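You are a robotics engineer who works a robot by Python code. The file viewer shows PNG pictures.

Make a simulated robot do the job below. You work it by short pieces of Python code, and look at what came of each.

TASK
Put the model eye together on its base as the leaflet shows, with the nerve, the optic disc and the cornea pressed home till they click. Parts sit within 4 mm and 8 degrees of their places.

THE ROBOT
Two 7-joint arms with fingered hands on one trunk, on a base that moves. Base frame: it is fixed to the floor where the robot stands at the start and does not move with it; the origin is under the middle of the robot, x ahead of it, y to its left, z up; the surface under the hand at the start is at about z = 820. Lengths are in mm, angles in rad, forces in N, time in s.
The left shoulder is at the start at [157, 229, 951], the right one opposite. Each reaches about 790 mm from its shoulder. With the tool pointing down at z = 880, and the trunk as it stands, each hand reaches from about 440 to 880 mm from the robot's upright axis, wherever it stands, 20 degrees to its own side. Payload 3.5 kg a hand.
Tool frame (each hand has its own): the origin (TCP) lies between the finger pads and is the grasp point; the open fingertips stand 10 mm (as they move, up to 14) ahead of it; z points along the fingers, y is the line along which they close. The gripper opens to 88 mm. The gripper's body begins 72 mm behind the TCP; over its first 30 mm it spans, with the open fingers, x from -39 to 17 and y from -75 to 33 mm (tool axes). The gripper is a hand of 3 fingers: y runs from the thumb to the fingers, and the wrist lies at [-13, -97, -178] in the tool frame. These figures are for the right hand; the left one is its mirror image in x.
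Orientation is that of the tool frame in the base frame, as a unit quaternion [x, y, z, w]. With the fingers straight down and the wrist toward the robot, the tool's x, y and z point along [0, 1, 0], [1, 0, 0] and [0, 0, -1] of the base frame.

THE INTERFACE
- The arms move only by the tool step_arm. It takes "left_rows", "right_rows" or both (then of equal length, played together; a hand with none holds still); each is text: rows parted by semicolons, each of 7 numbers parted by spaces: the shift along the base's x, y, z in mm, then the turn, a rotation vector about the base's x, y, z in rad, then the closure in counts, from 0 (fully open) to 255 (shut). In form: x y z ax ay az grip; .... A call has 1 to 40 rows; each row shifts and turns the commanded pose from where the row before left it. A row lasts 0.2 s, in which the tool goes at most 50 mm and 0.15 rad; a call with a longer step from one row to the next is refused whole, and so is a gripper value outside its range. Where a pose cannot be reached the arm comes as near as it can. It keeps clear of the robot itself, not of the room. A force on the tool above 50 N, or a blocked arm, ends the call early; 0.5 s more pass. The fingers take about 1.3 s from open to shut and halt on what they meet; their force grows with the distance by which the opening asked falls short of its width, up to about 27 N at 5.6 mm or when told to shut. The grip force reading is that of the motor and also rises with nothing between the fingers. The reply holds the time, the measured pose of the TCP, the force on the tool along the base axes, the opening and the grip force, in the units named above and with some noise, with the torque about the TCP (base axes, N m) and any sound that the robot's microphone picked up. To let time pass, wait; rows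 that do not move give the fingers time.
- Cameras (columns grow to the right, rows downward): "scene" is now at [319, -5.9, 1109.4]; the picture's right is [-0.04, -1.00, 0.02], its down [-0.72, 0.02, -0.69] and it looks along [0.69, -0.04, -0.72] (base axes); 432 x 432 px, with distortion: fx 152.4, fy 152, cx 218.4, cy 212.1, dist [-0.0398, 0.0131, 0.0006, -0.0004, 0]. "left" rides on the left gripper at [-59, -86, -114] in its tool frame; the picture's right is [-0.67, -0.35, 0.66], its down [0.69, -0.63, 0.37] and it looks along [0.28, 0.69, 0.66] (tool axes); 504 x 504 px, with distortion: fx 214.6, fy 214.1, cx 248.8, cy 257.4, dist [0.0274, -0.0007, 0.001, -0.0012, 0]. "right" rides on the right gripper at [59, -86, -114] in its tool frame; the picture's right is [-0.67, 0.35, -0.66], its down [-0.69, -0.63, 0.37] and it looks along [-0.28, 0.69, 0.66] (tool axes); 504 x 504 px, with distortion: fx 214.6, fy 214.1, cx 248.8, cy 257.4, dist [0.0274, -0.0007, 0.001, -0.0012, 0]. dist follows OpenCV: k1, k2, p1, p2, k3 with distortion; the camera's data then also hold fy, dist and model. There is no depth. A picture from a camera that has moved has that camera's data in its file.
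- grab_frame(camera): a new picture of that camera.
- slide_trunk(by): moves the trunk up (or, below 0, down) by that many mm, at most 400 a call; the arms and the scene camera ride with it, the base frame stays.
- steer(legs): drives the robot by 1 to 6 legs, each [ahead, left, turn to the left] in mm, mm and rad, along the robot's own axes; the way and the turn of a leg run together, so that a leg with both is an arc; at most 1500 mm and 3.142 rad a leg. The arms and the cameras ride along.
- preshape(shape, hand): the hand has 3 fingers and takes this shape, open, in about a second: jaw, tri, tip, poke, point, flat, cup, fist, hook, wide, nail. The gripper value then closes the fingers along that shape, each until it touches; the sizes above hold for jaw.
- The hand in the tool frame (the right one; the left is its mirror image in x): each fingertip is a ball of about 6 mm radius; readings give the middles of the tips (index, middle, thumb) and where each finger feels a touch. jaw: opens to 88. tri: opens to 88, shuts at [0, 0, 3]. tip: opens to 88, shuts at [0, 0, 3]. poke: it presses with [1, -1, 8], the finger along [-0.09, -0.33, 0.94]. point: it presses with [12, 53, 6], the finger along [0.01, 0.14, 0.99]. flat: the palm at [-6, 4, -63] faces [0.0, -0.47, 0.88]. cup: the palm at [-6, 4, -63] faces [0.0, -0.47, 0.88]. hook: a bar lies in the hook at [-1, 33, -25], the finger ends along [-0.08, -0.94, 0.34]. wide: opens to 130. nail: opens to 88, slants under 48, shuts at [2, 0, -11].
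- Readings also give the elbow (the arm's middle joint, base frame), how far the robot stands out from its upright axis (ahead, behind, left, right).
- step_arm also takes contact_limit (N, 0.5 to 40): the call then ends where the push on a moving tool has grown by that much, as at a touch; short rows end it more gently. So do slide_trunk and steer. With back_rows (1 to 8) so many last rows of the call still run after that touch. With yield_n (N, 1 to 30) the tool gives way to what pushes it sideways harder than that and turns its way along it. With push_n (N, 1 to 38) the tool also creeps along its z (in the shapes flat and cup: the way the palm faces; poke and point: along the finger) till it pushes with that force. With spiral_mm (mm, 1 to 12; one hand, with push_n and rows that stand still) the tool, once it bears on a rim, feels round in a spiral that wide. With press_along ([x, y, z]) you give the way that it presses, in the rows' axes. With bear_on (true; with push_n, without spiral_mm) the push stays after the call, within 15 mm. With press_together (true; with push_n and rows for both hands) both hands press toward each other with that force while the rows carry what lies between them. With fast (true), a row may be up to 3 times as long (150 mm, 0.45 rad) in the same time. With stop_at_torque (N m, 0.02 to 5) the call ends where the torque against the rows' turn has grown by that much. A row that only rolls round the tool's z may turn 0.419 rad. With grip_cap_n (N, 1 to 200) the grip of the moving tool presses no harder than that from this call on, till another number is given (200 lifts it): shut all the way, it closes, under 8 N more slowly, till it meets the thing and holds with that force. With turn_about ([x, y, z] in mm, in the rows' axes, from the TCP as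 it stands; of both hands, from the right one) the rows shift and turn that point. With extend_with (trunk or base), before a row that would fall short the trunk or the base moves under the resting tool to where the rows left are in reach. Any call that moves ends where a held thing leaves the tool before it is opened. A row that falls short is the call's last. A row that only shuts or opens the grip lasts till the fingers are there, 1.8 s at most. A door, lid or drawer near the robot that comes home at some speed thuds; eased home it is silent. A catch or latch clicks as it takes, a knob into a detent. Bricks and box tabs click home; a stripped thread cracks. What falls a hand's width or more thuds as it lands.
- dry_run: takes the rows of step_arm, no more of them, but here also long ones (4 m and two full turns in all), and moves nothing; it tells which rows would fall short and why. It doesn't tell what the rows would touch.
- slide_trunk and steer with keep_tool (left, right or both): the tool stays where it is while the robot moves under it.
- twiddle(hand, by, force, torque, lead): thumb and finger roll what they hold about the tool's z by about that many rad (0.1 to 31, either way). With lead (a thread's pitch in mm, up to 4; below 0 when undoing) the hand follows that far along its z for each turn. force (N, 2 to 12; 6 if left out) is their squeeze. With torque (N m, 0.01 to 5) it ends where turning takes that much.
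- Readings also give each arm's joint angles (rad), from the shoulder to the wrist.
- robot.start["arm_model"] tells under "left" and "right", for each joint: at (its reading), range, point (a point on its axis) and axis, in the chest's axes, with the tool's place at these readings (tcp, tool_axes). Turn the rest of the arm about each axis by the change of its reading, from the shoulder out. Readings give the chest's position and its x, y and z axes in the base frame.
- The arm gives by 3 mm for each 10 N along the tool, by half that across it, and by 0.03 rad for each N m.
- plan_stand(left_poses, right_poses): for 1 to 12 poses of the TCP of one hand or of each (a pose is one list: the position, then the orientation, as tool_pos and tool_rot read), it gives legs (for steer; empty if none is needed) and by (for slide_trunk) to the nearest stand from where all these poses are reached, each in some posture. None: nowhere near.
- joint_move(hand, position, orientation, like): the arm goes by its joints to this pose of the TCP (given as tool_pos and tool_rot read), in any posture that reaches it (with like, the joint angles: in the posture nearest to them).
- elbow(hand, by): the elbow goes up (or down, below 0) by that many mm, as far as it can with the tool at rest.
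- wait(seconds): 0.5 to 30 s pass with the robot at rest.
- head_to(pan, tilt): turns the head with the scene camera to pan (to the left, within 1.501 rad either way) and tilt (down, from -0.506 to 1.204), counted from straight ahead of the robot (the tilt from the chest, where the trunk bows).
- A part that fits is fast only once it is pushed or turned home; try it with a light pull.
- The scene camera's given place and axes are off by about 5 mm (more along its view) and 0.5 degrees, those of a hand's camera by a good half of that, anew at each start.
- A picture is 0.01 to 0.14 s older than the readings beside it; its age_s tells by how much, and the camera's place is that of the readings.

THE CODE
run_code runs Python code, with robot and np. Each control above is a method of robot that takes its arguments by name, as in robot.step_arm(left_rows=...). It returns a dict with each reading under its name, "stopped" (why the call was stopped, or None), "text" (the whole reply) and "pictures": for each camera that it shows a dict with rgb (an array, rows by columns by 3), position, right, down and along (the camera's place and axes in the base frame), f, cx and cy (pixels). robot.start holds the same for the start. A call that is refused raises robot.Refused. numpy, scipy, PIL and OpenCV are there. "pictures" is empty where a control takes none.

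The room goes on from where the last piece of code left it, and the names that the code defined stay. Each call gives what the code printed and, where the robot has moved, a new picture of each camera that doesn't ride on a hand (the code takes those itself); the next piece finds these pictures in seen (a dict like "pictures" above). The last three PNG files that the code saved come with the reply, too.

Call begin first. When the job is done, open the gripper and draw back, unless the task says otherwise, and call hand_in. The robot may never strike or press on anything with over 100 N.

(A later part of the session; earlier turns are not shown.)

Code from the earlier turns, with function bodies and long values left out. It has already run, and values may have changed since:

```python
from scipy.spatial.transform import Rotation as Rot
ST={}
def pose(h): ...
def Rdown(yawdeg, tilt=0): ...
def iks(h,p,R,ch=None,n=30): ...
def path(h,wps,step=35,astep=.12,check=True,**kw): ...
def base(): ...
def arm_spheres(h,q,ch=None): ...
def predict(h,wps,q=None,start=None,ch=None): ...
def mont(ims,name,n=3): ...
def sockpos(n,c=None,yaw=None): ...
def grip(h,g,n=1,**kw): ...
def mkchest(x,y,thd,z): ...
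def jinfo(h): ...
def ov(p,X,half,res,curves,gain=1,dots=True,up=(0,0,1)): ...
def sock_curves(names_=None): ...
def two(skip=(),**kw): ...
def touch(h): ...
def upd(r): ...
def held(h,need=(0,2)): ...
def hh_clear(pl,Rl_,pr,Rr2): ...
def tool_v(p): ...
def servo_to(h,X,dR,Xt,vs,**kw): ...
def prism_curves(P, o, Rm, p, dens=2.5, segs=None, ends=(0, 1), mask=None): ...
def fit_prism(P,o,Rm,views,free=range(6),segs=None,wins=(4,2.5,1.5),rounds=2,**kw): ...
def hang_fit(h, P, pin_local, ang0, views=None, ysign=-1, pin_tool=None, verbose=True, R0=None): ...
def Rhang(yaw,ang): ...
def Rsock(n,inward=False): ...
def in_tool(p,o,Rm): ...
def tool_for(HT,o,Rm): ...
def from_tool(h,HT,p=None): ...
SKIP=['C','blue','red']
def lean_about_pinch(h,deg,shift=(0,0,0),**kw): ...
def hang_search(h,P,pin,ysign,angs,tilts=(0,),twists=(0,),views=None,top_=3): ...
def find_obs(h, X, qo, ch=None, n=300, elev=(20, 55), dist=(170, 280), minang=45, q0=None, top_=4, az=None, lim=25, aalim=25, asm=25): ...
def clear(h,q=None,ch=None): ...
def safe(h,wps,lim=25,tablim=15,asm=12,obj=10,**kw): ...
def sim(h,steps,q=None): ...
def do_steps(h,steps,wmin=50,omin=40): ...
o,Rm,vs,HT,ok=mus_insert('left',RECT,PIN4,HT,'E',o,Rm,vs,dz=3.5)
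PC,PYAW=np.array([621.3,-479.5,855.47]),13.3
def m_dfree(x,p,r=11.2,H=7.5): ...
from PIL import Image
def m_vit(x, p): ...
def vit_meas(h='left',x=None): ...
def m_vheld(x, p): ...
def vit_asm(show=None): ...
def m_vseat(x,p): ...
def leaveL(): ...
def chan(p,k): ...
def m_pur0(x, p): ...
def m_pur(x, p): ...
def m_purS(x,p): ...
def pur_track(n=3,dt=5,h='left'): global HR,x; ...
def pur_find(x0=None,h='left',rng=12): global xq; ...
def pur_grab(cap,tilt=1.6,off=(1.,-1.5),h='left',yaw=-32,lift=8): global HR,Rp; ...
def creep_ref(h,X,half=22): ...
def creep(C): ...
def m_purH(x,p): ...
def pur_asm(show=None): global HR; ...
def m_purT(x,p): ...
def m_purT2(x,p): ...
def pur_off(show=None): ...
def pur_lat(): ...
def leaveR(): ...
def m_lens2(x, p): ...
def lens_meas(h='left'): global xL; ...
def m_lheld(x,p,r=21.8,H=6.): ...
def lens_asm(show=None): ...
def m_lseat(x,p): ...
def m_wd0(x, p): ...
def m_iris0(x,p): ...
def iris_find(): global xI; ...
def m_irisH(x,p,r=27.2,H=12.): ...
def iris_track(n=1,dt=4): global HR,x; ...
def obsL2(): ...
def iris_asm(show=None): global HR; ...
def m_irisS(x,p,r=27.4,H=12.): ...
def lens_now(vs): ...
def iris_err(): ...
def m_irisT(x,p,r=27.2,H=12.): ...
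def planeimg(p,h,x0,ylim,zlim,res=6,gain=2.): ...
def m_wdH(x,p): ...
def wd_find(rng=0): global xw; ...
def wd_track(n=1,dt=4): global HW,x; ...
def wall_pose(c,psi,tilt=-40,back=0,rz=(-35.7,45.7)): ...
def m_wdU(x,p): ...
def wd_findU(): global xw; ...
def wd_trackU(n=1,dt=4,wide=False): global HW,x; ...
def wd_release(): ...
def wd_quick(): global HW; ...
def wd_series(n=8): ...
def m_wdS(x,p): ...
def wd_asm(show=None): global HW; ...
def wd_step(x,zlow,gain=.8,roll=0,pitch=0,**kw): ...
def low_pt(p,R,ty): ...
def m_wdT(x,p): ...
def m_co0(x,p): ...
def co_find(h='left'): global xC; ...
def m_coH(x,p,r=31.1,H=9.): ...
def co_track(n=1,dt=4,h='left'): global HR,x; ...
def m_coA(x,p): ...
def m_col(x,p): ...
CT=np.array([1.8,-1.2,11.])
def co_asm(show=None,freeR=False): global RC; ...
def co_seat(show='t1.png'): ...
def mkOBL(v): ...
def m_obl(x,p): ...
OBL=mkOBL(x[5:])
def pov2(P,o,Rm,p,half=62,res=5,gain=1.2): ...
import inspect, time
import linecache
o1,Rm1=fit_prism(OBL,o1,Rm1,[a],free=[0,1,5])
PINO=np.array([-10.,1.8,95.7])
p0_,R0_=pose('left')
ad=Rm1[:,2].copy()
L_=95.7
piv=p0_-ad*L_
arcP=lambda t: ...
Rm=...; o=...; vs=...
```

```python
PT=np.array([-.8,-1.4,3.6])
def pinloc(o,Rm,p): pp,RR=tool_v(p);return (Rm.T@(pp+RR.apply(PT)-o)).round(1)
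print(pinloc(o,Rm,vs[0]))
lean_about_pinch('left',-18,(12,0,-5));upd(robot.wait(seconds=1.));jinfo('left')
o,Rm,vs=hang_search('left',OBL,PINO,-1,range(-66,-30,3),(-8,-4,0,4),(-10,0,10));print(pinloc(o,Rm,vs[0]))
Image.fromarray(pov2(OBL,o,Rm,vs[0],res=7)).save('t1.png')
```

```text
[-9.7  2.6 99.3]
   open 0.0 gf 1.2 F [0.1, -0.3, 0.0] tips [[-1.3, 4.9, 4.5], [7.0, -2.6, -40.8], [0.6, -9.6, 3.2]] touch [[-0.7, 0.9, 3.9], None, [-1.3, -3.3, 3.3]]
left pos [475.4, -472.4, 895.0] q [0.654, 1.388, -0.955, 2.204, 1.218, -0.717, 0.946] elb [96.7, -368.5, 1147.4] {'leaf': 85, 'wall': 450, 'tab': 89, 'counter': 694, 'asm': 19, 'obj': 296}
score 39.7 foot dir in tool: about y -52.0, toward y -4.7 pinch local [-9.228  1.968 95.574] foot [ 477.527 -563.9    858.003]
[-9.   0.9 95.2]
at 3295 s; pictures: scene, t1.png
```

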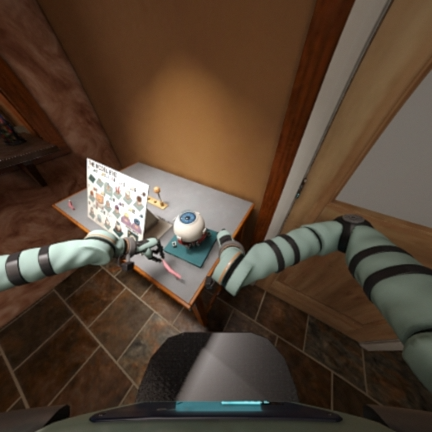

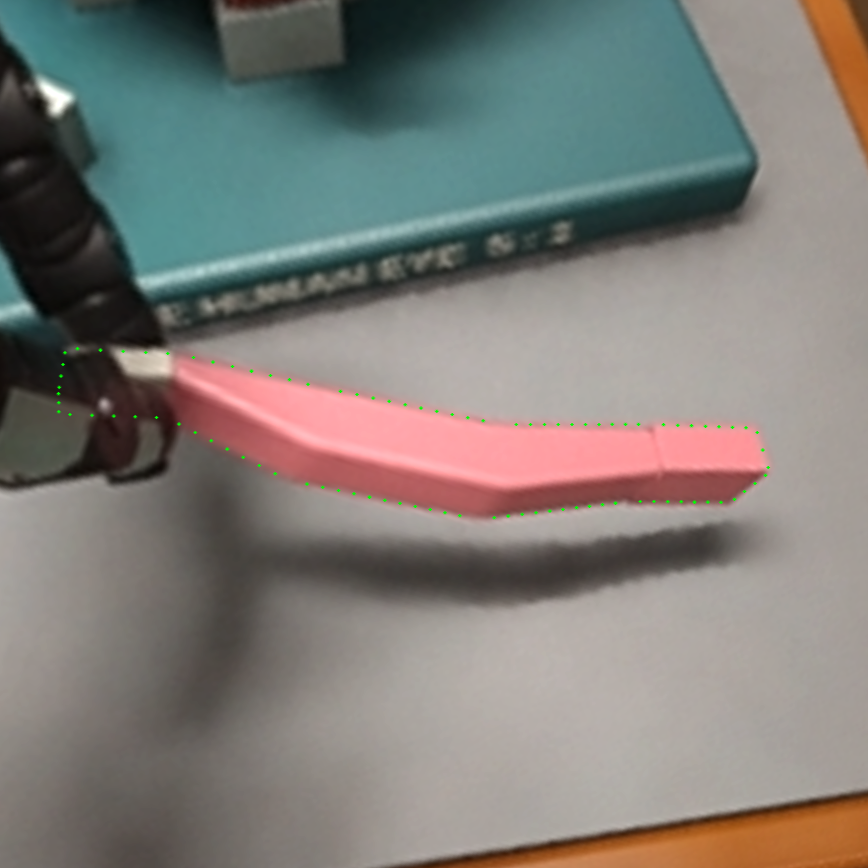

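```python
lean_about_pinch('left',-20,(-8,-5,0));upd(robot.wait(seconds=1.5));jinfo('left')
o,Rm,vs=hang_search('left',OBL,PINO,-1,range(-54,-15,3),(-8,-4,0,4),(-10,0,10));print(pinloc(o,Rm,vs[0]))
lean_about_pinch('left',-20,(0,-5,5));upd(robot.wait(seconds=1.5));jinfo('left')
o,Rm,vs=hang_search('left',OBL,PINO,-1,range(-39,0,3),(-8,-4,0,4),(-10,0,10));print(pinloc(o,Rm,vs[0]))
Image.fromarray(pov2(OBL,o,Rm,vs[0],res=7)).save('t1.png')
```

```text
open 0.0 gf 1.0 F [-0.1, 0.5, 0.5] tips [[-1.3, 4.9, 4.5], [7.0, -2.6, -40.8], [0.6, -9.6, 3.2]] touch [[-0.8, 0.9, 3.7], None, [-1.0, -4.1, 2.8]]
left pos [468.4, -477.5, 894.7] q [0.581, 1.41, -0.965, 2.039, 2.011, -0.466, 0.194] elb [84.7, -376.9, 1145.2] {'leaf': 71, 'wall': 455, 'tab': 82, 'counter': 690, 'asm': 26, 'obj': 295}
score 38.4 foot dir in tool: about y -30.0, toward y -5.3 pinch local [-10.053   3.639  97.588] foot [ 468.172 -570.305  852.357]
[-10.2   3.2  97.7]
   open 0.0 gf 1.1 F [0.3, 0.0, 0.0] tips [[-1.3, 4.9, 4.5], [7.0, -2.6, -40.8], [0.6, -9.6, 3.2]] touch [[-1.1, 0.8, 3.1], None, [-0.8, -4.3, 2.9]]
left pos [468.6, -480.9, 899.6] q [0.351, 1.237, -0.698, 1.833, 2.585, -0.754, -0.124] elb [73.6, -392.9, 1087.6] {'leaf': 57, 'wall': 453, 'tab': 78, 'counter': 692, 'asm': 25, 'obj': 288}
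score 35.5 foot dir in tool: about y -9.9, toward y -4.9 pinch local [-8.992  1.802 96.568] foot [ 470.143 -573.498  860.073]
[-9.3  1.4 96.4]
at 3303 s; pictures: scene, t1.png
```

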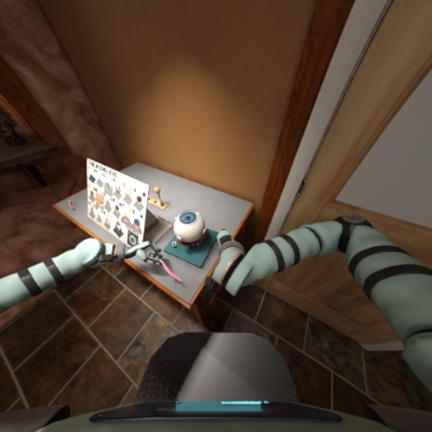

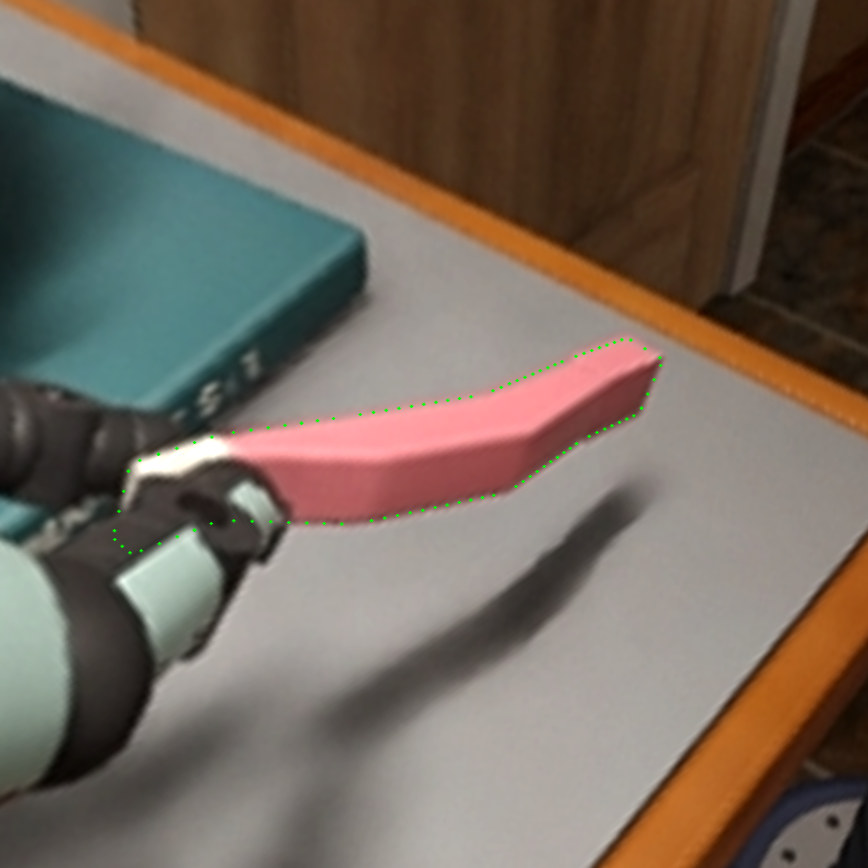

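```python
grip('left',255,n=3,grip_cap_n=5);held('left')
safe('left',[([460,-490,975],Rhang(13,25)),([455,-490,1000],Rhang(5,-10))],step=12,astep=.06);held('left');jinfo('left')
o,Rm,vs=hang_search('left',OBL,PINO,-1,range(-21,3,3),(-8,-4,0,4),(-10,0,10));print(pinloc(o,Rm,vs[0]))
HT=in_tool(vs[0],o,Rm);print(HT)
def Rtilt(n,deg): return Rsock(n)@Rot.from_euler('y',deg,degrees=True).as_matrix()   # +deg: top leans outward
for dz in (40,4,-11):
    pI,RI=tool_for(HT,sockpos('SW')+[0,0,dz],Rtilt('SW',7));w,qw=predict('left',[(pI+[-40,0,40],RI),(pI,RI)]);print(dz,pI,RI.as_matrix()[:,2],w,qw)
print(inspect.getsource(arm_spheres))
```

```text
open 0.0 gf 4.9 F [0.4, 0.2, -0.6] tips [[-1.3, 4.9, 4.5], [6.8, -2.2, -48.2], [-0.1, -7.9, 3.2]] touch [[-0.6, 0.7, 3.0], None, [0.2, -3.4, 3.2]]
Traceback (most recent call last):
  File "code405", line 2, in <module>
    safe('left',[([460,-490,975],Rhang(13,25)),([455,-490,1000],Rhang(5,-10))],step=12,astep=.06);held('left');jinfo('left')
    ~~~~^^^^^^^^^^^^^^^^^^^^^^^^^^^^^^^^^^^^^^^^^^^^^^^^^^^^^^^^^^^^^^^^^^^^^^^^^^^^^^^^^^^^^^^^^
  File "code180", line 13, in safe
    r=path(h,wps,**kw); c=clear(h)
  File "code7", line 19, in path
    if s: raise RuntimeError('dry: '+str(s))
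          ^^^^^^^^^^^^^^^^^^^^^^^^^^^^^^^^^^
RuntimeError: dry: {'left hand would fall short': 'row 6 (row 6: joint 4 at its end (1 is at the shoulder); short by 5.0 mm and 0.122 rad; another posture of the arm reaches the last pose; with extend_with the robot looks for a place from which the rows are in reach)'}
at 3304 s; pictures: scene
```

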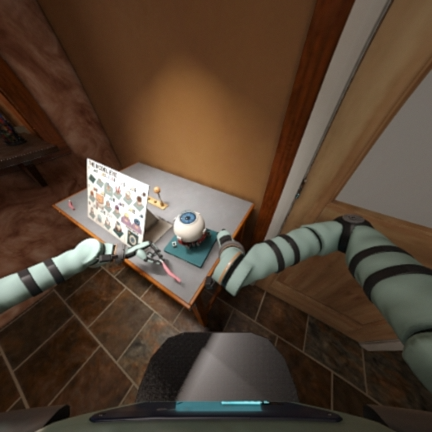

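```python
o,Rm,vs=hang_search('left',OBL,PINO,-1,range(-21,3,3),(-8,-4,0,4),(-10,0,10));print(pinloc(o,Rm,vs[0]))
HT=in_tool(vs[0],o,Rm);print(HT)
def Rtilt(n,deg): return Rsock(n)@Rot.from_euler('y',deg,degrees=True).as_matrix()   # +deg: top leans outward
print(base(),ST['chest_pos'] if 'chest_pos' in ST else [k for k in ST])
pI,RI=tool_for(HT,sockpos('SW')+[0,0,4],Rtilt('SW',7));print(pI,RI.as_matrix().round(2),pI+RI.apply([13,-97,-178]))
```

```text
score 39.1 foot dir in tool: about y -9.2, toward y -6.3 pinch local [-9.366  1.801 96.681] foot [ 468.156 -572.51   858.709]
[-8.8  1.7 96. ]
(array([-12.899, -20.373,  97.382]), array([[ 0.161, -0.974,  0.158],
       [-0.983, -0.145,  0.11 ],
       [-0.085, -0.173, -0.981]]))
(array([ 290.6, -877. ]), 0.658) ['stopped', 'text', 'taken', 'time', 'left_tool_pos', 'left_tool_rot', 'left_contact_force', 'left_mean force', 'left_torque', 'left_opening', 'left_finger_force', 'left_shape', 'left_fingertips', 'left_joint angles', 'left_elbow', 'right_tool_pos', 'right_tool_rot', 'right_contact_force', 'right_mean force', 'right_torque', 'right_opening', 'right_finger_force', 'right_shape', 'right_fingertips', 'right_joint angles', 'right_elbow', 'trunk travel left (down, up)', 'robot x, y, heading', 'stands out', 'chest position', 'chest axes', 'head pan, tilt', "right joints allow a turn about the tool's z of", "left joints allow a turn about the tool's z of", 'left_touch', 'stopped in row 8 (left hand)', 'heard', 'stopped in row 4 (left hand)', 'stopped in row 14 (left hand)', 'stopped in row 10 (left hand)', 'stopped in row 13 (left hand)', 'stopped in row 12 (left hand)', 'stopped in row 3 (left hand)', 'cut short', 'stopped in row 9 (left hand)', 'right_touch', 'stopped in row 7 (left hand)', 'stopped in row 11 (left hand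)', 'stopped in row 2 (left hand)', 'right hand out of reach, approached as far as the arm can', 'stopped in row 8 (right hand)', 'stopped in row 6 (right hand)', 'stopped in row 12 (right hand)', 'stopped in row 5 (right hand)', 'stopped in row 1 (right hand)', 'stopped in row 13 (right hand)', 'stopped in row 7 (right hand)', 'stopped in row 10 (right hand)', 'stopped in row 2 (right hand)', 'stopped in row 6 (left hand)', 'stopped in row 14 (right hand)', 'stopped in row 5 (left hand)']
[ 554.943 -437.171  961.901] [[ 0.36  0.9   0.26]
 [ 0.92 -0.38  0.04]
 [ 0.14  0.23 -0.96]] [ 425.738 -395.313 1112.951]
at 3305 s; pictures: scene
```

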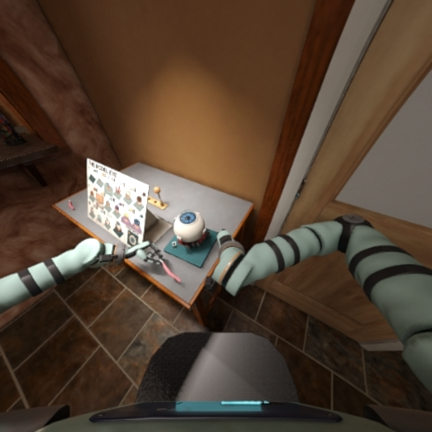

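```python
print(ST['chest position'],ST['trunk travel left (down, up)'],ST['stands out'],ST['left_joint angles'],ST['right_joint angles'],ST['right_elbow'])
print([ (j['range']) for j in robot.start['arm_model']['left']['joints']] if 'joints' in robot.start['arm_model']['left'] else robot.start['arm_model']['left'].keys())
for st in [(290,-877,38,1190),(290,-877,38,1280),(230,-900,38,1190),(200,-880,30,1190),(150,-820,20,1190),(120,-740,10,1190),(220,-930,45,1190),(200,-950,38,1190),(150,-880,30,1120)]:
    ch=mkchest(*st);out=iks('left',pI,RI,ch,14);out=[s for s in out if s[1][5]<.2]
    if out: m,q,el=out[0];print(st,round(m,2),np.round(q,2),np.round(el),clear('left',q,ch))
    else: print(st,None)
```

```text
[289.8, -872.8, 1194.1] [-269.0, 185.0] [445.0, 263.0, 585.0, 374.0] [0.351, 1.237, -0.698, 1.833, 2.585, -0.754, -0.124] [1.279, 0.567, -1.435, 2.25, 1.122, -2.379, 2.244] [744.0, -911.7, 1115.1]
dict_keys(['at', 'range', 'point', 'axis', 'slides', 'tcp', 'tool_axes', 'ax', 'pt', 'rg', 'R0'])
Traceback (most recent call last):
  File "code407", line 4, in <module>
    ch=mkchest(*st);out=iks('left',pI,RI,ch,14);out=[s for s in out if s[1][5]<.2]
  File "code31", line 5, in mkchest
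    a=np.interp(z,CT[:,0],CT[:,1]);pt=np.interp(z,CT[:,0],CT[:,2])
                  ~~^^^^^
IndexError: too many indices for array: array is 1-dimensional, but 2 were indexed
at 3305 s; pictures: none, as the robot has not moved
```

```python
print(CT)
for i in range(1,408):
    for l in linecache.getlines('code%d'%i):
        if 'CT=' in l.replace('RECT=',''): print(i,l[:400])
```

```text
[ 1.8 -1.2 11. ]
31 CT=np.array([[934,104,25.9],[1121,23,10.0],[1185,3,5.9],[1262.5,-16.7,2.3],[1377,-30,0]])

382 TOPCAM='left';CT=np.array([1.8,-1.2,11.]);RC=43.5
at 3305 s; pictures: none, as the robot has not moved
```

```python
CT=np.array([[934,104,25.9],[1121,23,10.0],[1185,3,5.9],[1262.5,-16.7,2.3],[1377,-30,0]])
print(robot.start['arm_model']['left']['rg'])
for st in [(290,-877,38,1190),(290,-877,38,1280),(230,-900,38,1190),(200,-880,30,1190),(150,-820,20,1190),(120,-740,10,1190),(220,-930,45,1190),(200,-950,38,1190),(150,-880,30,1120)]:
    ch=mkchest(*st);out=iks('left',pI,RI,ch,14);out=[s for s in out if s[1][5]<.2]
    if out: m,q,el=out[0];print(st,round(m,2),np.round(q,2),np.round(el),clear('left',q,ch))
    else: print(st,None)
```

```text
[[-1.152  2.967]
 [-0.401  2.566]
 [-2.566  2.566]
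 [ 0.035  2.513]
 [-2.862  2.862]
 [-2.862  2.862]
 [-3.002  3.002]]
(290, -877, 38, 1190) 0.42 [ 1.82  1.31 -2.15  2.01 -2.27  0.01 -2.54] [ 202. -365. 1291.] {'leaf': 63, 'wall': 384, 'tab': 154, 'counter': 722, 'asm': -22, 'obj': 263}
(290, -877, 38, 1280) 0.74 [ 0.42  0.79 -0.45  1.77  1.5  -1.05 -0.32] [ 143. -440. 1086.] {'leaf': 63, 'wall': 384, 'tab': 154, 'counter': 751, 'asm': -22, 'obj': 263}
(230, -900, 38, 1190) 0.76 [ 1.01  1.12 -0.97  1.76  1.7  -0.74 -0.17] [ 140. -381. 1135.] {'leaf': 63, 'wall': 384, 'tab': 154, 'counter': 710, 'asm': -22, 'obj': 263}
(200, -880, 30, 1190) 0.45 [ 0.62  0.05  0.39  1.84  1.36 -2.15 -0.14] [ 267. -559.  938.] {'leaf': 63, 'wall': 384, 'tab': 59, 'counter': 766, 'asm': -22, 'obj': 263}
(150, -820, 20, 1190) 0.54 [ 0.45  0.5   0.02  1.98  1.33 -1.66  0.14] [ 189. -407.  950.] {'leaf': 63, 'wall': 384, 'tab': 71, 'counter': 741, 'asm': -22, 'obj': 263}
(120, -740, 10, 1190) 0.35 [ 0.36  0.56 -0.05  2.16  1.16 -1.65  0.41] [ 201. -327.  947.] {'leaf': 63, 'wall': 384, 'tab': 69, 'counter': 671, 'asm': -22, 'obj': 263}
(220, -930, 45, 1190) 1.05 [ 0.91  0.67 -0.54  1.46  1.68 -1.22 -0.31] [ 154. -464. 1049.] {'leaf': 63, 'wall': 384, 'tab': 154, 'counter': 766, 'asm': -22, 'obj': 263}
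(200, -950, 38, 1190) 1.06 [ 0.8   0.7  -0.34  1.46  1.66 -1.32 -0.32] [ 162. -479. 1035.] {'leaf': 63, 'wall': 384, 'tab': 154, 'counter': 766, 'asm': -22, 'obj': 263}
(150, -880, 30, 1120) 0.69 [ 1.    1.1  -0.62  1.82  1.64 -1.08  0.14] [ 150. -345. 1052.] {'leaf': 63, 'wall': 384, 'tab': 154, 'counter': 673, 'asm': -22, 'obj': 263}
at 3305 s; pictures: none, as the robot has not moved
```

```python
sim('left',[('b',228,-902,38)])
safe('right',[(pose('right')[0]+[10,-30,60],pose('right')[1])])
do_steps('left',[('b',228,-902,38)]);held('left');print(base())
safe('left',[([465,-490,975],Rhang(13,25)),([460,-490,1000],Rhang(0,-10))],step=12,astep=.06);held('left');jinfo('left')
pH,RH=tool_for(HT,sockpos('SW')+Rsock('SW')@[25,0,25],Rtilt('SW',7))
w,qw=predict('left',[(pH,RH),(pI,RI)]);print(w,qw)
out=find_obs('right',sockpos('SW')+[0,0,35],qw,n=200,top_=6,elev=(12,35),dist=(170,260),az=(243,14),minang=35)
```

```text
b [ 228. -902.   38. 1194.] [ 469. -481.  900.] {'leaf': 55, 'wall': 451, 'tab': 76, 'asm': 23, 'obj': 286} err 0.0 [ 0.58  1.08 -0.79  1.59  2.57 -0.86 -0.03] elb [  72. -412. 1066.]
base [226.6, -899.4, 0.656] stopped None out [511.0, 262.0, 557.0, 400.0]
b [468.3, -481.5, 899.3] [0.56, 1.094, -0.773, 1.62, 2.548, -0.843, -0.019] elb [72.0, -412.3, 1065.4] {'leaf': 59, 'wall': 452, 'tab': 77, 'counter': 705, 'asm': 25, 'obj': 290} other 109
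   open 0.0 gf 5.0 F [-0.3, -0.2, -1.1] tips [[-1.3, 4.9, 4.5], [6.8, -2.2, -48.2], [0.0, -7.5, 2.6]] touch [[-0.7, 1.2, 2.7], None, [-1.3, -2.6, 2.8]]
(array([ 226.7, -899.4]), 0.656)
   open 0.0 gf 4.9 F [-0.1, 0.0, 0.1] tips [[-1.3, 4.9, 4.5], [6.8, -2.2, -48.2], [-0.8, -8.6, 2.2]] touch [[-0.9, 1.7, 3.0], None, [-0.7, -3.3, 3.2]]
left pos [461.3, -489.8, 999.7] q [1.236, 1.344, -1.161, 2.32, 1.314, -1.216, 1.052] elb [113.8, -375.7, 1213.8] {'leaf': 141, 'wall': 451, 'tab': 194, 'counter': 713, 'asm': 32, 'obj': 338}
{'leaf': 61, 'wall': 384, 'tab': 154, 'counter': 704, 'asm': -22, 'obj': 263, 'err': 0.0} [ 1.142  1.168 -1.175  1.753  1.745 -0.597 -0.209]
125 [ 640. -621.  937.] {'yaw': 65, 'tilt': 34, 'lean': -26, 'uv': array([105.,  93.]), 'd': 258, 'el': 13, 'az': -104, 'ang': 64, 'aa': 116, 'leaf': 251, 'wall': 193, 'tab': 106, 'counter': 1023, 'asm': 30, 'obj': 379}
113 [ 555. -602.  942.] {'yaw': 22, 'tilt': 52, 'lean': 17, 'uv': array([ 71., 244.]), 'd': 258, 'el': 13, 'az': -128, 'ang': 49, 'aa': 106, 'leaf': 240, 'wall': 263, 'tab': 96, 'counter': 1019, 'asm': 37, 'obj': 399}
113 [ 638. -620.  952.] {'yaw': 51, 'tilt': 22, 'lean': -12, 'uv': array([ 74., 107.]), 'd': 259, 'el': 28, 'az': -104, 'ang': 53, 'aa': 118, 'leaf': 254, 'wall': 194, 'tab': 136, 'counter': 1024, 'asm': 32, 'obj': 378}
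113 [ 574. -613.  939.] {'yaw': 44, 'tilt': 32, 'lean': -21, 'uv': array([111., 125.]), 'd': 243, 'el': 18, 'az': -126, 'ang': 46, 'aa': 101, 'leaf': 234, 'wall': 249, 'tab': 112, 'counter': 1012, 'asm': 26, 'obj': 387}
112 [ 553. -603.  936.] {'yaw': 31, 'tilt': 45, 'lean': -2, 'uv': array([ 87., 195.]), 'd': 250, 'el': 14, 'az': -130, 'ang': 46, 'aa': 102, 'leaf': 234, 'wall': 271, 'tab': 98, 'counter': 1014, 'asm': 32, 'obj': 392}
111 [ 623. -619.  949.] {'yaw': 49, 'tilt': 17, 'lean': -10, 'uv': array([ 96., 116.]), 'd': 259, 'el': 30, 'az': -107, 'ang': 50, 'aa': 112, 'leaf': 248, 'wall': 200, 'tab': 138, 'counter': 1021, 'asm': 28, 'obj': 378}
at 3314 s; pictures: scene
```

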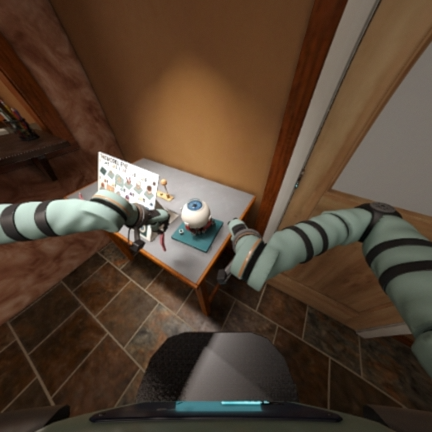

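```python
XS=sockpos('SW')+[0,0,40]
def campose(h,X,az,el,d,R):
    C=X+d*np.array([np.cos(np.radians(az))*np.cos(np.radians(el)),np.sin(np.radians(az))*np.cos(np.radians(el)),np.sin(np.radians(el))])
    s=1 if h=='right' else -1;p=C-R.apply([59*s,-86,-114])
    v=R.inv().apply(X-C);uv=248.8+214.6*(v@[-.67,.35*s,-.66*s])/(v@[-.28*s,.69,.66]),257.4+214.1*(v@[-.69*s,-.63,.37])/(v@[-.28*s,.69,.66])
    return p,np.round(uv)
for yaw,tl in ((35,30),(25,30),(20,35),(15,30),(25,40),(10,40)):
    RO=Rdown(yaw,tl);po,uv=campose('right',XS,240,16,205,RO);w,q=predict('right',[(po+[0,-20,50],RO),(po,RO)]);print(yaw,tl,po.round(),uv,w,q.round(2),hh_clear(pI,RI,po,RO),hh_clear(*pose('left'),po,RO))
```

```text
35 30 [ 601. -581.  898.] [107. 139.] {'leaf': 214, 'wall': 192, 'tab': 76, 'counter': 998, 'asm': -1, 'obj': 353, 'err': 0.0} [ 1.2   0.37 -1.51  1.78  0.63 -2.04  2.5 ] (95, 4, 4) (96, 2, 0)
25 30 [ 603. -606.  898.] [48. 93.] {'leaf': 239, 'wall': 189, 'tab': 76, 'counter': 1008, 'asm': 30, 'obj': 384, 'err': 0.0} [ 1.21  0.34 -1.53  1.79  0.88 -2.35  2.78] (99, 2, 2) (94, 3, 11)
20 35 [ 607. -617.  910.] [-13.  79.] {'leaf': 239, 'wall': 189, 'tab': 82, 'counter': 1008, 'asm': 45, 'obj': 399, 'err': 0.012} [ 1.19  0.31 -1.53  1.79  1.   -2.62  2.99] (99, 2, 2) (92, 3, 11)
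15 30 [ 602. -631.  898.] [-41.  28.] {'leaf': 239, 'wall': 190, 'tab': 76, 'counter': 1008, 'asm': 58, 'obj': 416, 'err': 0.061} [ 1.05  0.28 -1.39  1.78  1.04 -2.74  2.99] (99, 2, 2) (87, 3, 11)
25 40 [ 610. -603.  922.] [  6. 123.] {'leaf': 239, 'wall': 189, 'tab': 89, 'counter': 1008, 'asm': 29, 'obj': 383, 'err': 0.0} [ 1.22  0.33 -1.57  1.79  0.82 -2.49  2.87] (99, 2, 2) (96, 2, 0)
10 40 [ 607. -642.  922.] [-176.    6.] {'leaf': 239, 'wall': 188, 'tab': 79, 'counter': 1008, 'asm': 72, 'obj': 431, 'err': 0.135} [ 0.79  0.17 -1.18  1.76  0.46 -2.71  2.63] (99, 2, 2) (87, 3, 11)
at 3314 s; pictures: none, as the robot has not moved
```

```python
RO=Rdown(38,30);po,uv=campose('right',XS,238,18,240,RO);print(po,uv,predict('right',[(po+[0,-20,50],RO),(po,RO)]),hh_clear(pI,RI,po,RO))
safe('right',[(po+[0,-20,50],RO),(po,RO)]);jinfo('right')
pH,RH=tool_for(HT,sockpos('SW')+Rsock('SW')@[45,0,25],Rtilt('SW',7));print(pH,predict('left',[(pH,RH)]))
safe('left',[(pH,RH)],step=10,astep=.06,asm=5);held('left');jinfo('left')
vs=two(skip=tuple(SKIP),verbose=True);print(PC,PYAW)
o,Rm=from_tool('left',HT,vs[0]);o,Rm,_=hang_fit('left',OBL,PINO,0,views=vs,R0=Rm)
mont([ov(p,sockpos('SW')+Rsock('SW')@[20,0,55],95,4.5,prism_curves(OBL,o,Rm,p)[0]+sock_curves(['SW','S','W']),gain=1.2) for p in vs],'t1.png',2)
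Image.fromarray(np.hstack([p['rgb'] for p in vs])).save('t2.png')
```

```text
[ 576.795 -596.436  916.057] [123. 165.] ({'leaf': 223, 'wall': 191, 'tab': 93, 'counter': 1006, 'asm': 11, 'obj': 371, 'err': 0.0}, array([ 1.219,  0.396, -1.522,  1.921,  0.694, -2.143,  2.539])) (99, 4, 4)
Traceback (most recent call last):
  File "code412", line 2, in <module>
    safe('right',[(po+[0,-20,50],RO),(po,RO)]);jinfo('right')
    ~~~~^^^^^^^^^^^^^^^^^^^^^^^^^^^^^^^^^^^^^^
  File "code180", line 12, in safe
    if min(w['leaf'],w['wall'],w['counter'])<lim or w['tab']<tablim or w['asm']<asm or w['obj']<obj: raise RuntimeError('clearance '+str(w))
                                                                                                     ^^^^^^^^^^^^^^^^^^^^^^^^^^^^^^^^^^^^^^^
RuntimeError: clearance {'leaf': 223, 'wall': 191, 'tab': 93, 'counter': 1006, 'asm': 11, 'obj': 371, 'err': 0.0}
at 3314 s; pictures: none, as the robot has not moved
```

```python
RO=Rdown(32,30);po,uv=campose('right',XS,238,18,242,RO);print(po,uv,predict('right',[(po+[0,-20,50],RO),(po,RO)]),hh_clear(pI,RI,po,RO))
safe('right',[(po+[0,-20,50],RO),(po,RO)]);jinfo('right')
pH,RH=tool_for(HT,sockpos('SW')+Rsock('SW')@[45,0,25],Rtilt('SW',7));print(pH,predict('left',[(pH,RH)]))
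safe('left',[(pH,RH)],step=10,astep=.06,asm=5);held('left');jinfo('left')
vs=two(skip=tuple(SKIP),verbose=True);print(PC,PYAW)
o,Rm=from_tool('left',HT,vs[0]);o,Rm,_=hang_fit('left',OBL,PINO,0,views=vs,R0=Rm)
mont([ov(p,sockpos('SW')+Rsock('SW')@[20,0,55],95,4.5,prism_curves(OBL,o,Rm,p)[0]+sock_curves(['SW','S','W']),gain=1.2) for p in vs],'t1.png',2)
Image.fromarray(np.hstack([p['rgb'] for p in vs])).save('t2.png')
```

```text
[ 578.622 -612.865  916.675] [ 95. 143.] ({'leaf': 244, 'wall': 191, 'tab': 94, 'counter': 1026, 'asm': 31, 'obj': 390, 'err': 0.0}, array([ 1.229,  0.379, -1.538,  1.934,  0.86 , -2.352,  2.736])) (99, 2, 2)
right pos [578.4, -613.4, 915.0] q [1.075, 0.358, -1.408, 1.939, 0.707, -2.354, 2.56] elb [635.4, -925.0, 1037.8] {'leaf': 245, 'wall': 246, 'tab': 94, 'counter': 1027, 'asm': 33, 'obj': 392}
[ 516.648 -413.539  982.901] ({'leaf': 61, 'wall': 426, 'tab': 175, 'counter': 699, 'asm': -6, 'obj': 261, 'err': 0.0}, array([ 1.103,  1.308, -1.123,  1.814,  1.919, -0.621, -0.351]))
Traceback (most recent call last):
  File "code413", line 4, in <module>
    safe('left',[(pH,RH)],step=10,astep=.06,asm=5);held('left');jinfo('left')
    ~~~~^^^^^^^^^^^^^^^^^^^^^^^^^^^^^^^^^^^^^^^^^^
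  File "code180", line 12, in safe
    if min(w['leaf'],w['wall'],w['counter'])<lim or w['tab']<tablim or w['asm']<asm or w['obj']<obj: raise RuntimeError('clearance '+str(w))
                                                                                                     ^^^^^^^^^^^^^^^^^^^^^^^^^^^^^^^^^^^^^^^
RuntimeError: clearance {'leaf': 61, 'wall': 426, 'tab': 175, 'counter': 699, 'asm': -6, 'obj': 261, 'err': 0.0}
at 3316 s; pictures: scene
```

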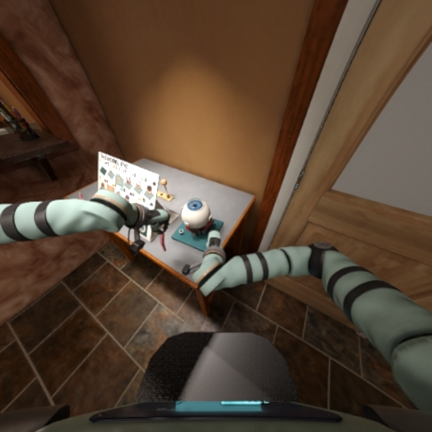

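```python
safe('left',[(pH,RH)],step=8,astep=.06,asm=-10,contact_limit=3);held('left');jinfo('left')
vs=two(skip=tuple(SKIP),verbose=True);print(PC,PYAW)
o,Rm=from_tool('left',HT,vs[0]);o,Rm,_=hang_fit('left',OBL,PINO,0,views=vs,R0=Rm)
mont([ov(p,sockpos('SW')+Rsock('SW')@[20,0,55],95,4.5,prism_curves(OBL,o,Rm,p)[0]+sock_curves(['SW','S','W']),gain=1.2) for p in vs],'t1.png',2)
Image.fromarray(np.hstack([p['rgb'] for p in vs])).save('t2.png')
```

```text
open 0.0 gf 5.2 F [-0.4, -0.3, 0.9] tips [[-1.3, 4.9, 4.5], [6.8, -2.2, -48.2], [-0.1, -8.9, 2.9]] touch [[-1.4, 0.9, 3.1], None, [-1.1, -3.9, 2.4]]
left pos [513.9, -413.4, 983.1] q [1.08, 1.319, -1.098, 1.838, 1.894, -0.627, -0.326] elb [98.3, -377.7, 1188.3] {'leaf': 66, 'wall': 431, 'tab': 177, 'counter': 699, 'asm': -3, 'obj': 265}
plate [ 622.   -477.05   13.34] n [1, 1] med res 0.03 bad []
[ 621.997 -477.051  855.47 ] 13.336088569409847
score 25.1 foot dir in tool: about y -10.2, toward y -5.7 pinch local [-9.064  2.249 96.557] foot [ 516.769 -415.663  883.568]
at 3321 s; pictures: scene, t1.png, t2.png
```

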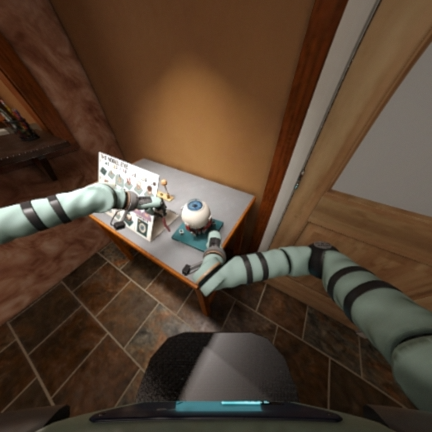

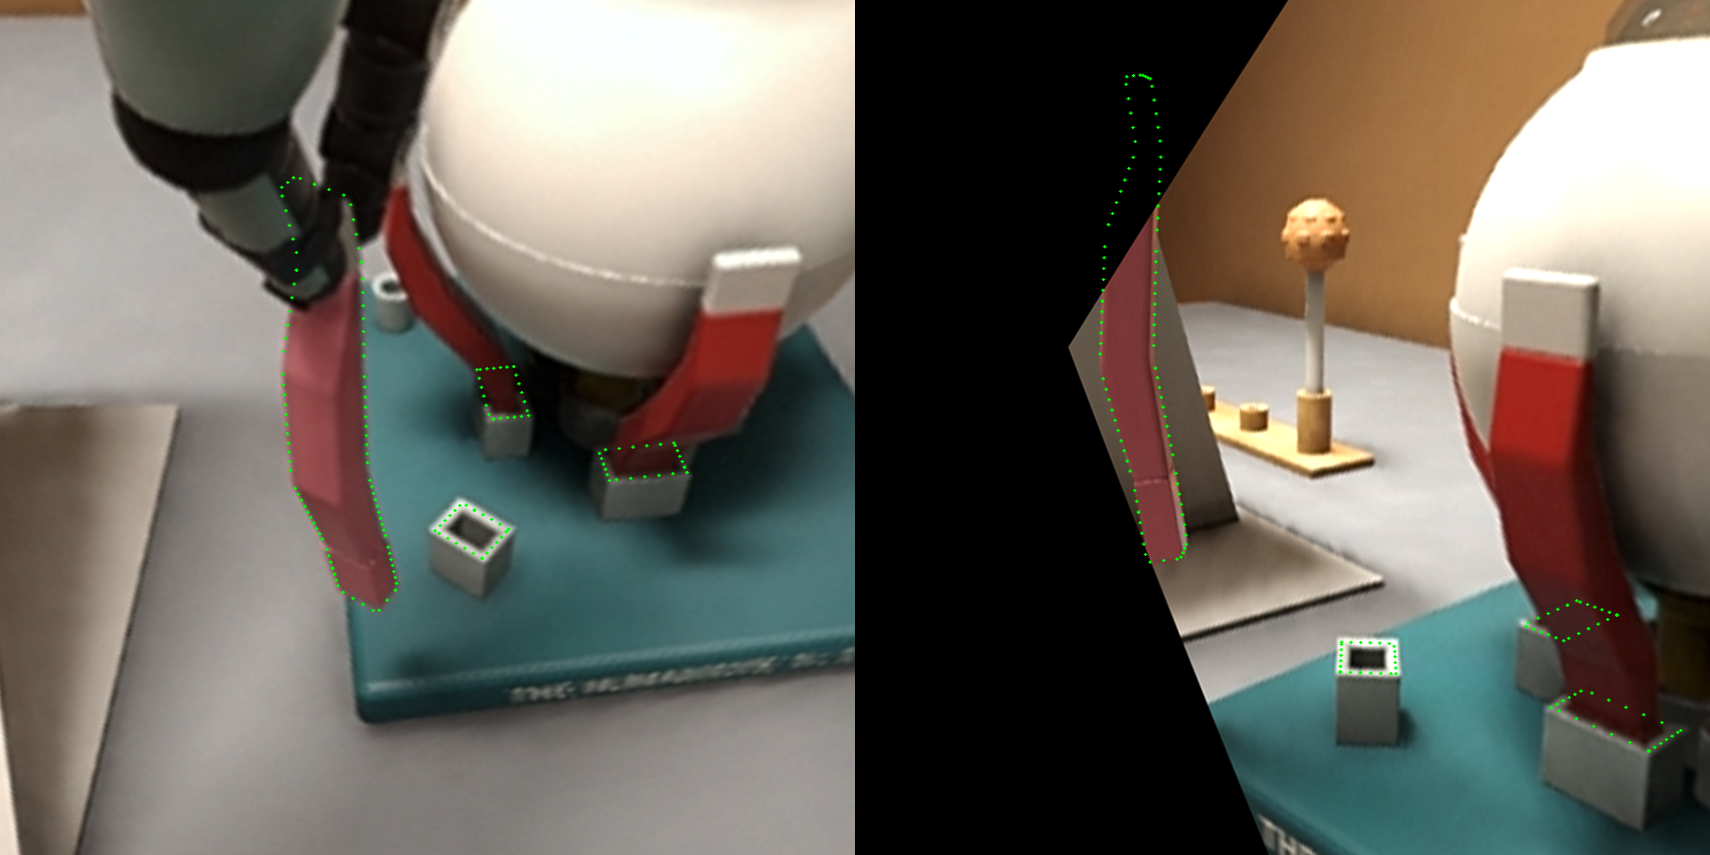

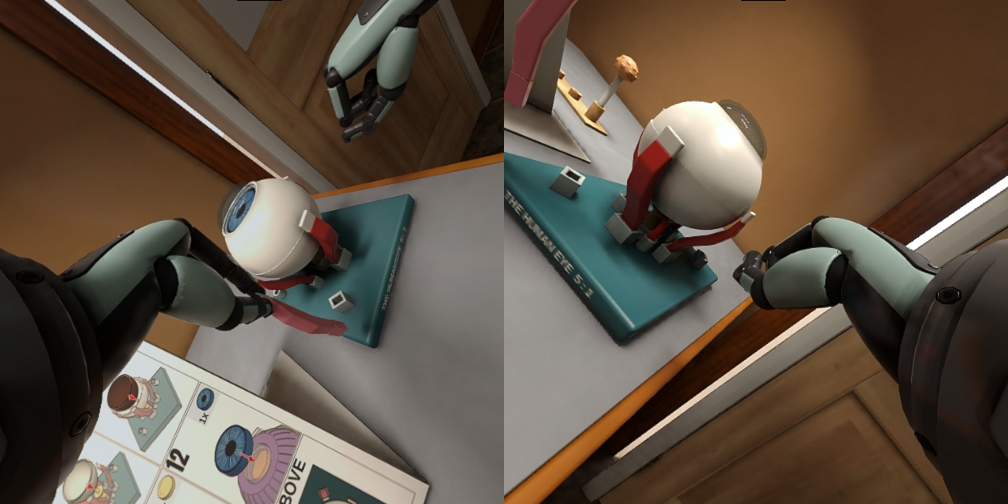

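```python
def ob_measure(h,HT,n,lowsegs=(0,1,'foot'),skip=(),verbose=True):
    vs=two(skip=tuple(SKIP)+tuple(skip),verbose=False);pv=vs[0 if h=='left' else 1]
    o,Rm=from_tool(h,HT,pv);o,Rm,_=hang_fit(h,OBL,PINO,0,views=vs,R0=Rm,verbose=False)
    o2_,_=fit_prism(OBL,o,Rm,vs,free=[0,1,2],segs=lowsegs,wins=(2,1.5),rounds=1,verbose=False)
    Rs=Rsock(n);e=Rs.T@(o2_-sockpos(n));rv=np.degrees(Rot.from_matrix(Rs.T@Rm).as_rotvec())
    if verbose: print('foot (r,t,z)',e.round(2),'whole diff',(Rs.T@(o-o2_)).round(1),'rot (r,t,z)',rv.round(1),'pin',pinloc(o,Rm,pv),'plate',PC[:2].round(1),round(PYAW,1))
    return o2_,Rm,vs,in_tool(pv,o,Rm)
def ob_move(h,o,Rm,vs,n,off,tilt=7,rot=True,gain=1,**kw):
    dR=Rot.from_matrix(Rtilt(n,tilt)@Rm.T) if rot else Rot.identity()
    Xt=sockpos(n)+Rsock(n)@np.array(off,float);Xt=np.r_[o[:2]+gain*(Xt[:2]-o[:2]),Xt[2]]
    return servo_to(h,o,dR,Xt,vs,step=kw.pop('step',4),astep=.03,check=False,**kw)
def ob_show(o,Rm,vs,n,half=85,res=5,z=62,gain=1.2,name='t1.png'):
    mont([ov(p,sockpos(n)+[0,0,z],half,res,prism_curves(OBL,o,Rm,p)[0]+sock_curves([n]),gain=gain) for p in vs],name,2)
o,Rm,vs,HT=ob_measure('left',HT,'SW')
ob_move('left',o,Rm,vs,'SW',[14,0,10],contact_limit=2);touch('left')
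o,Rm,vs,HT=ob_measure('left',HT,'SW');ob_show(o,Rm,vs,'SW')
```

```text
foot (r,t,z) [46.16  3.81 26.17] whole diff [-0.  0. -0.] rot (r,t,z) [0.9 7.7 2. ] pin [-9.4  1.8 95.7] plate [ 621.7 -477.3] 12.5
   open 0.0 gf 4.3 F [0.4, 0.6, -0.5] tips [[-1.3, 4.9, 4.5], [6.8, -2.2, -48.2], [-0.1, -8.9, 2.9]] touch [[-0.6, 0.8, 2.9], None, [-0.7, -3.1, 2.9]]
foot (r,t,z) [12.7  -1.2   9.26] whole diff [-0. -0.  0.] rot (r,t,z) [-0.6  7.7  5.9] pin [-9.3  1.1 94.9] plate [ 621.7 -478.4] 12.6
at 3325 s; pictures: scene, t1.png
```

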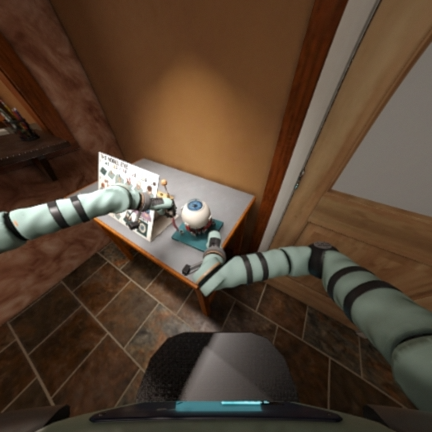

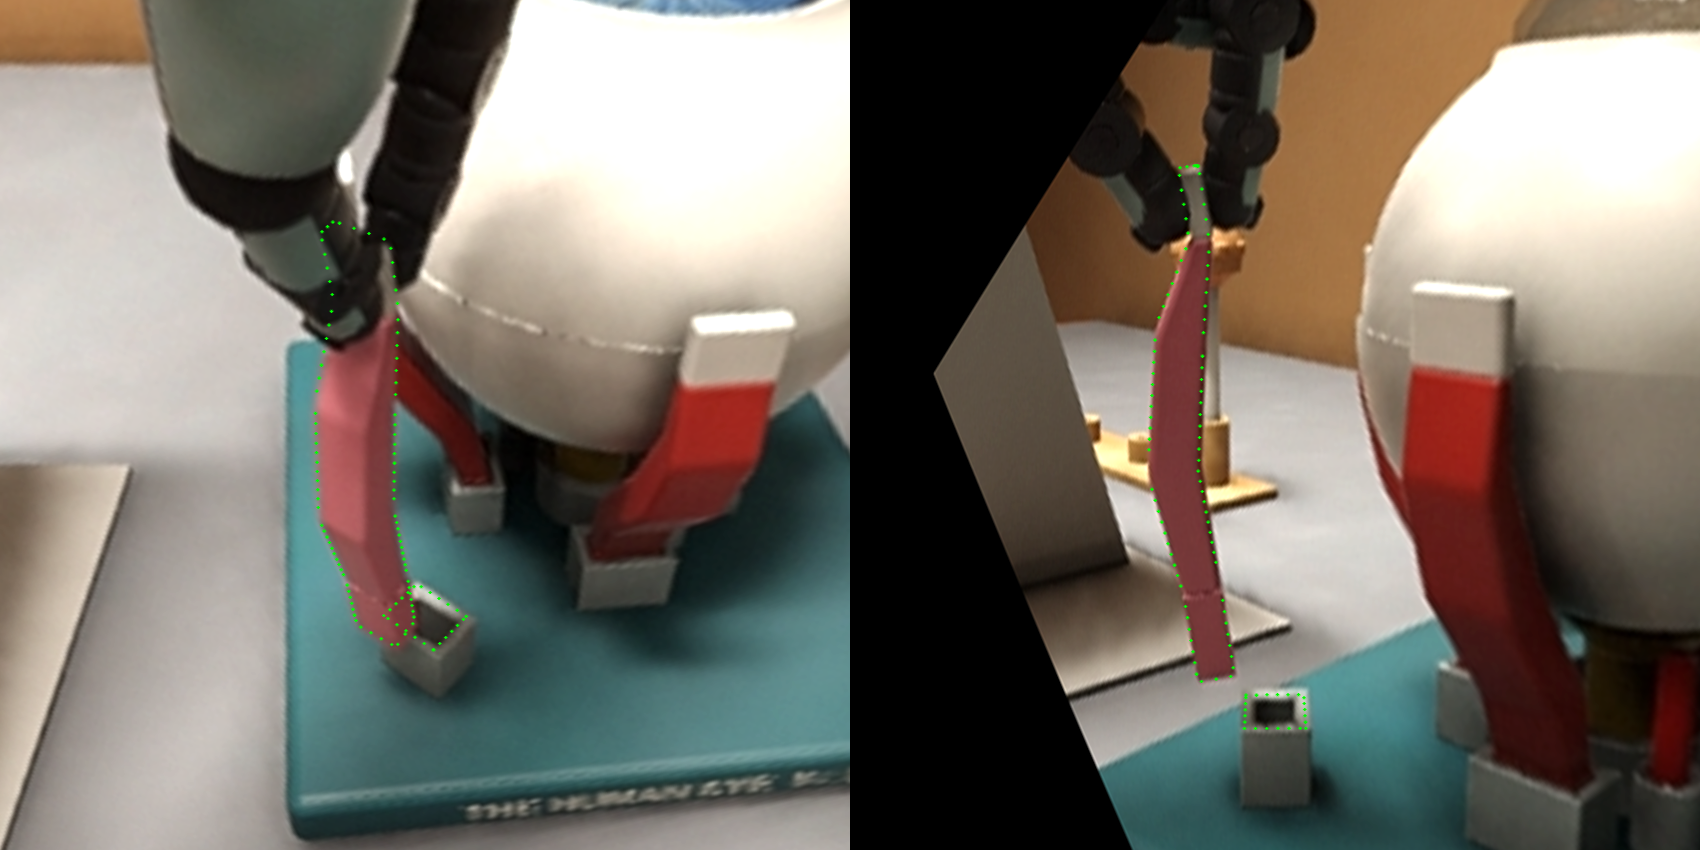

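```python
def all_edges(P,o,Rm,p,dens=2.5):
    poly=np.r_[P['out'],P['inn'][::-1]];n=len(poly);w=P['w']/2;c=Rm.T@(p['position']-o);s=1 if c[1]>0 else -1;L=[]
    for i in range(n):
        A=np.array([poly[i][1],s*w,poly[i][0]]);B=np.array([poly[(i+1)%n][1],s*w,poly[(i+1)%n][0]]);L.append(np.linspace(A,B,max(3,int(np.linalg.norm(B-A)/dens)))@Rm.T+o)
    return L
ims=[]
for tw in (0,-6):
    R_=Rm@Rot.from_euler('z',tw,degrees=True).as_matrix()
    ims.append(ov(vs[0],o+Rm@[0,0,35],40,9,prism_curves(OBL,o,R_,vs[0])[0]+all_edges(OBL,o,R_,vs[0]),gain=1.4))
mont(ims,'t1.png',2)
mont([ov(vs[1],o+Rm@[0,0,15],35,11,[],gain=1.8),ov(vs[0],o+Rm@[0,0,15],35,11,[],gain=1.6)],'t2.png',2)
```

```text
at 3325 s; pictures: t1.png, t2.png
```

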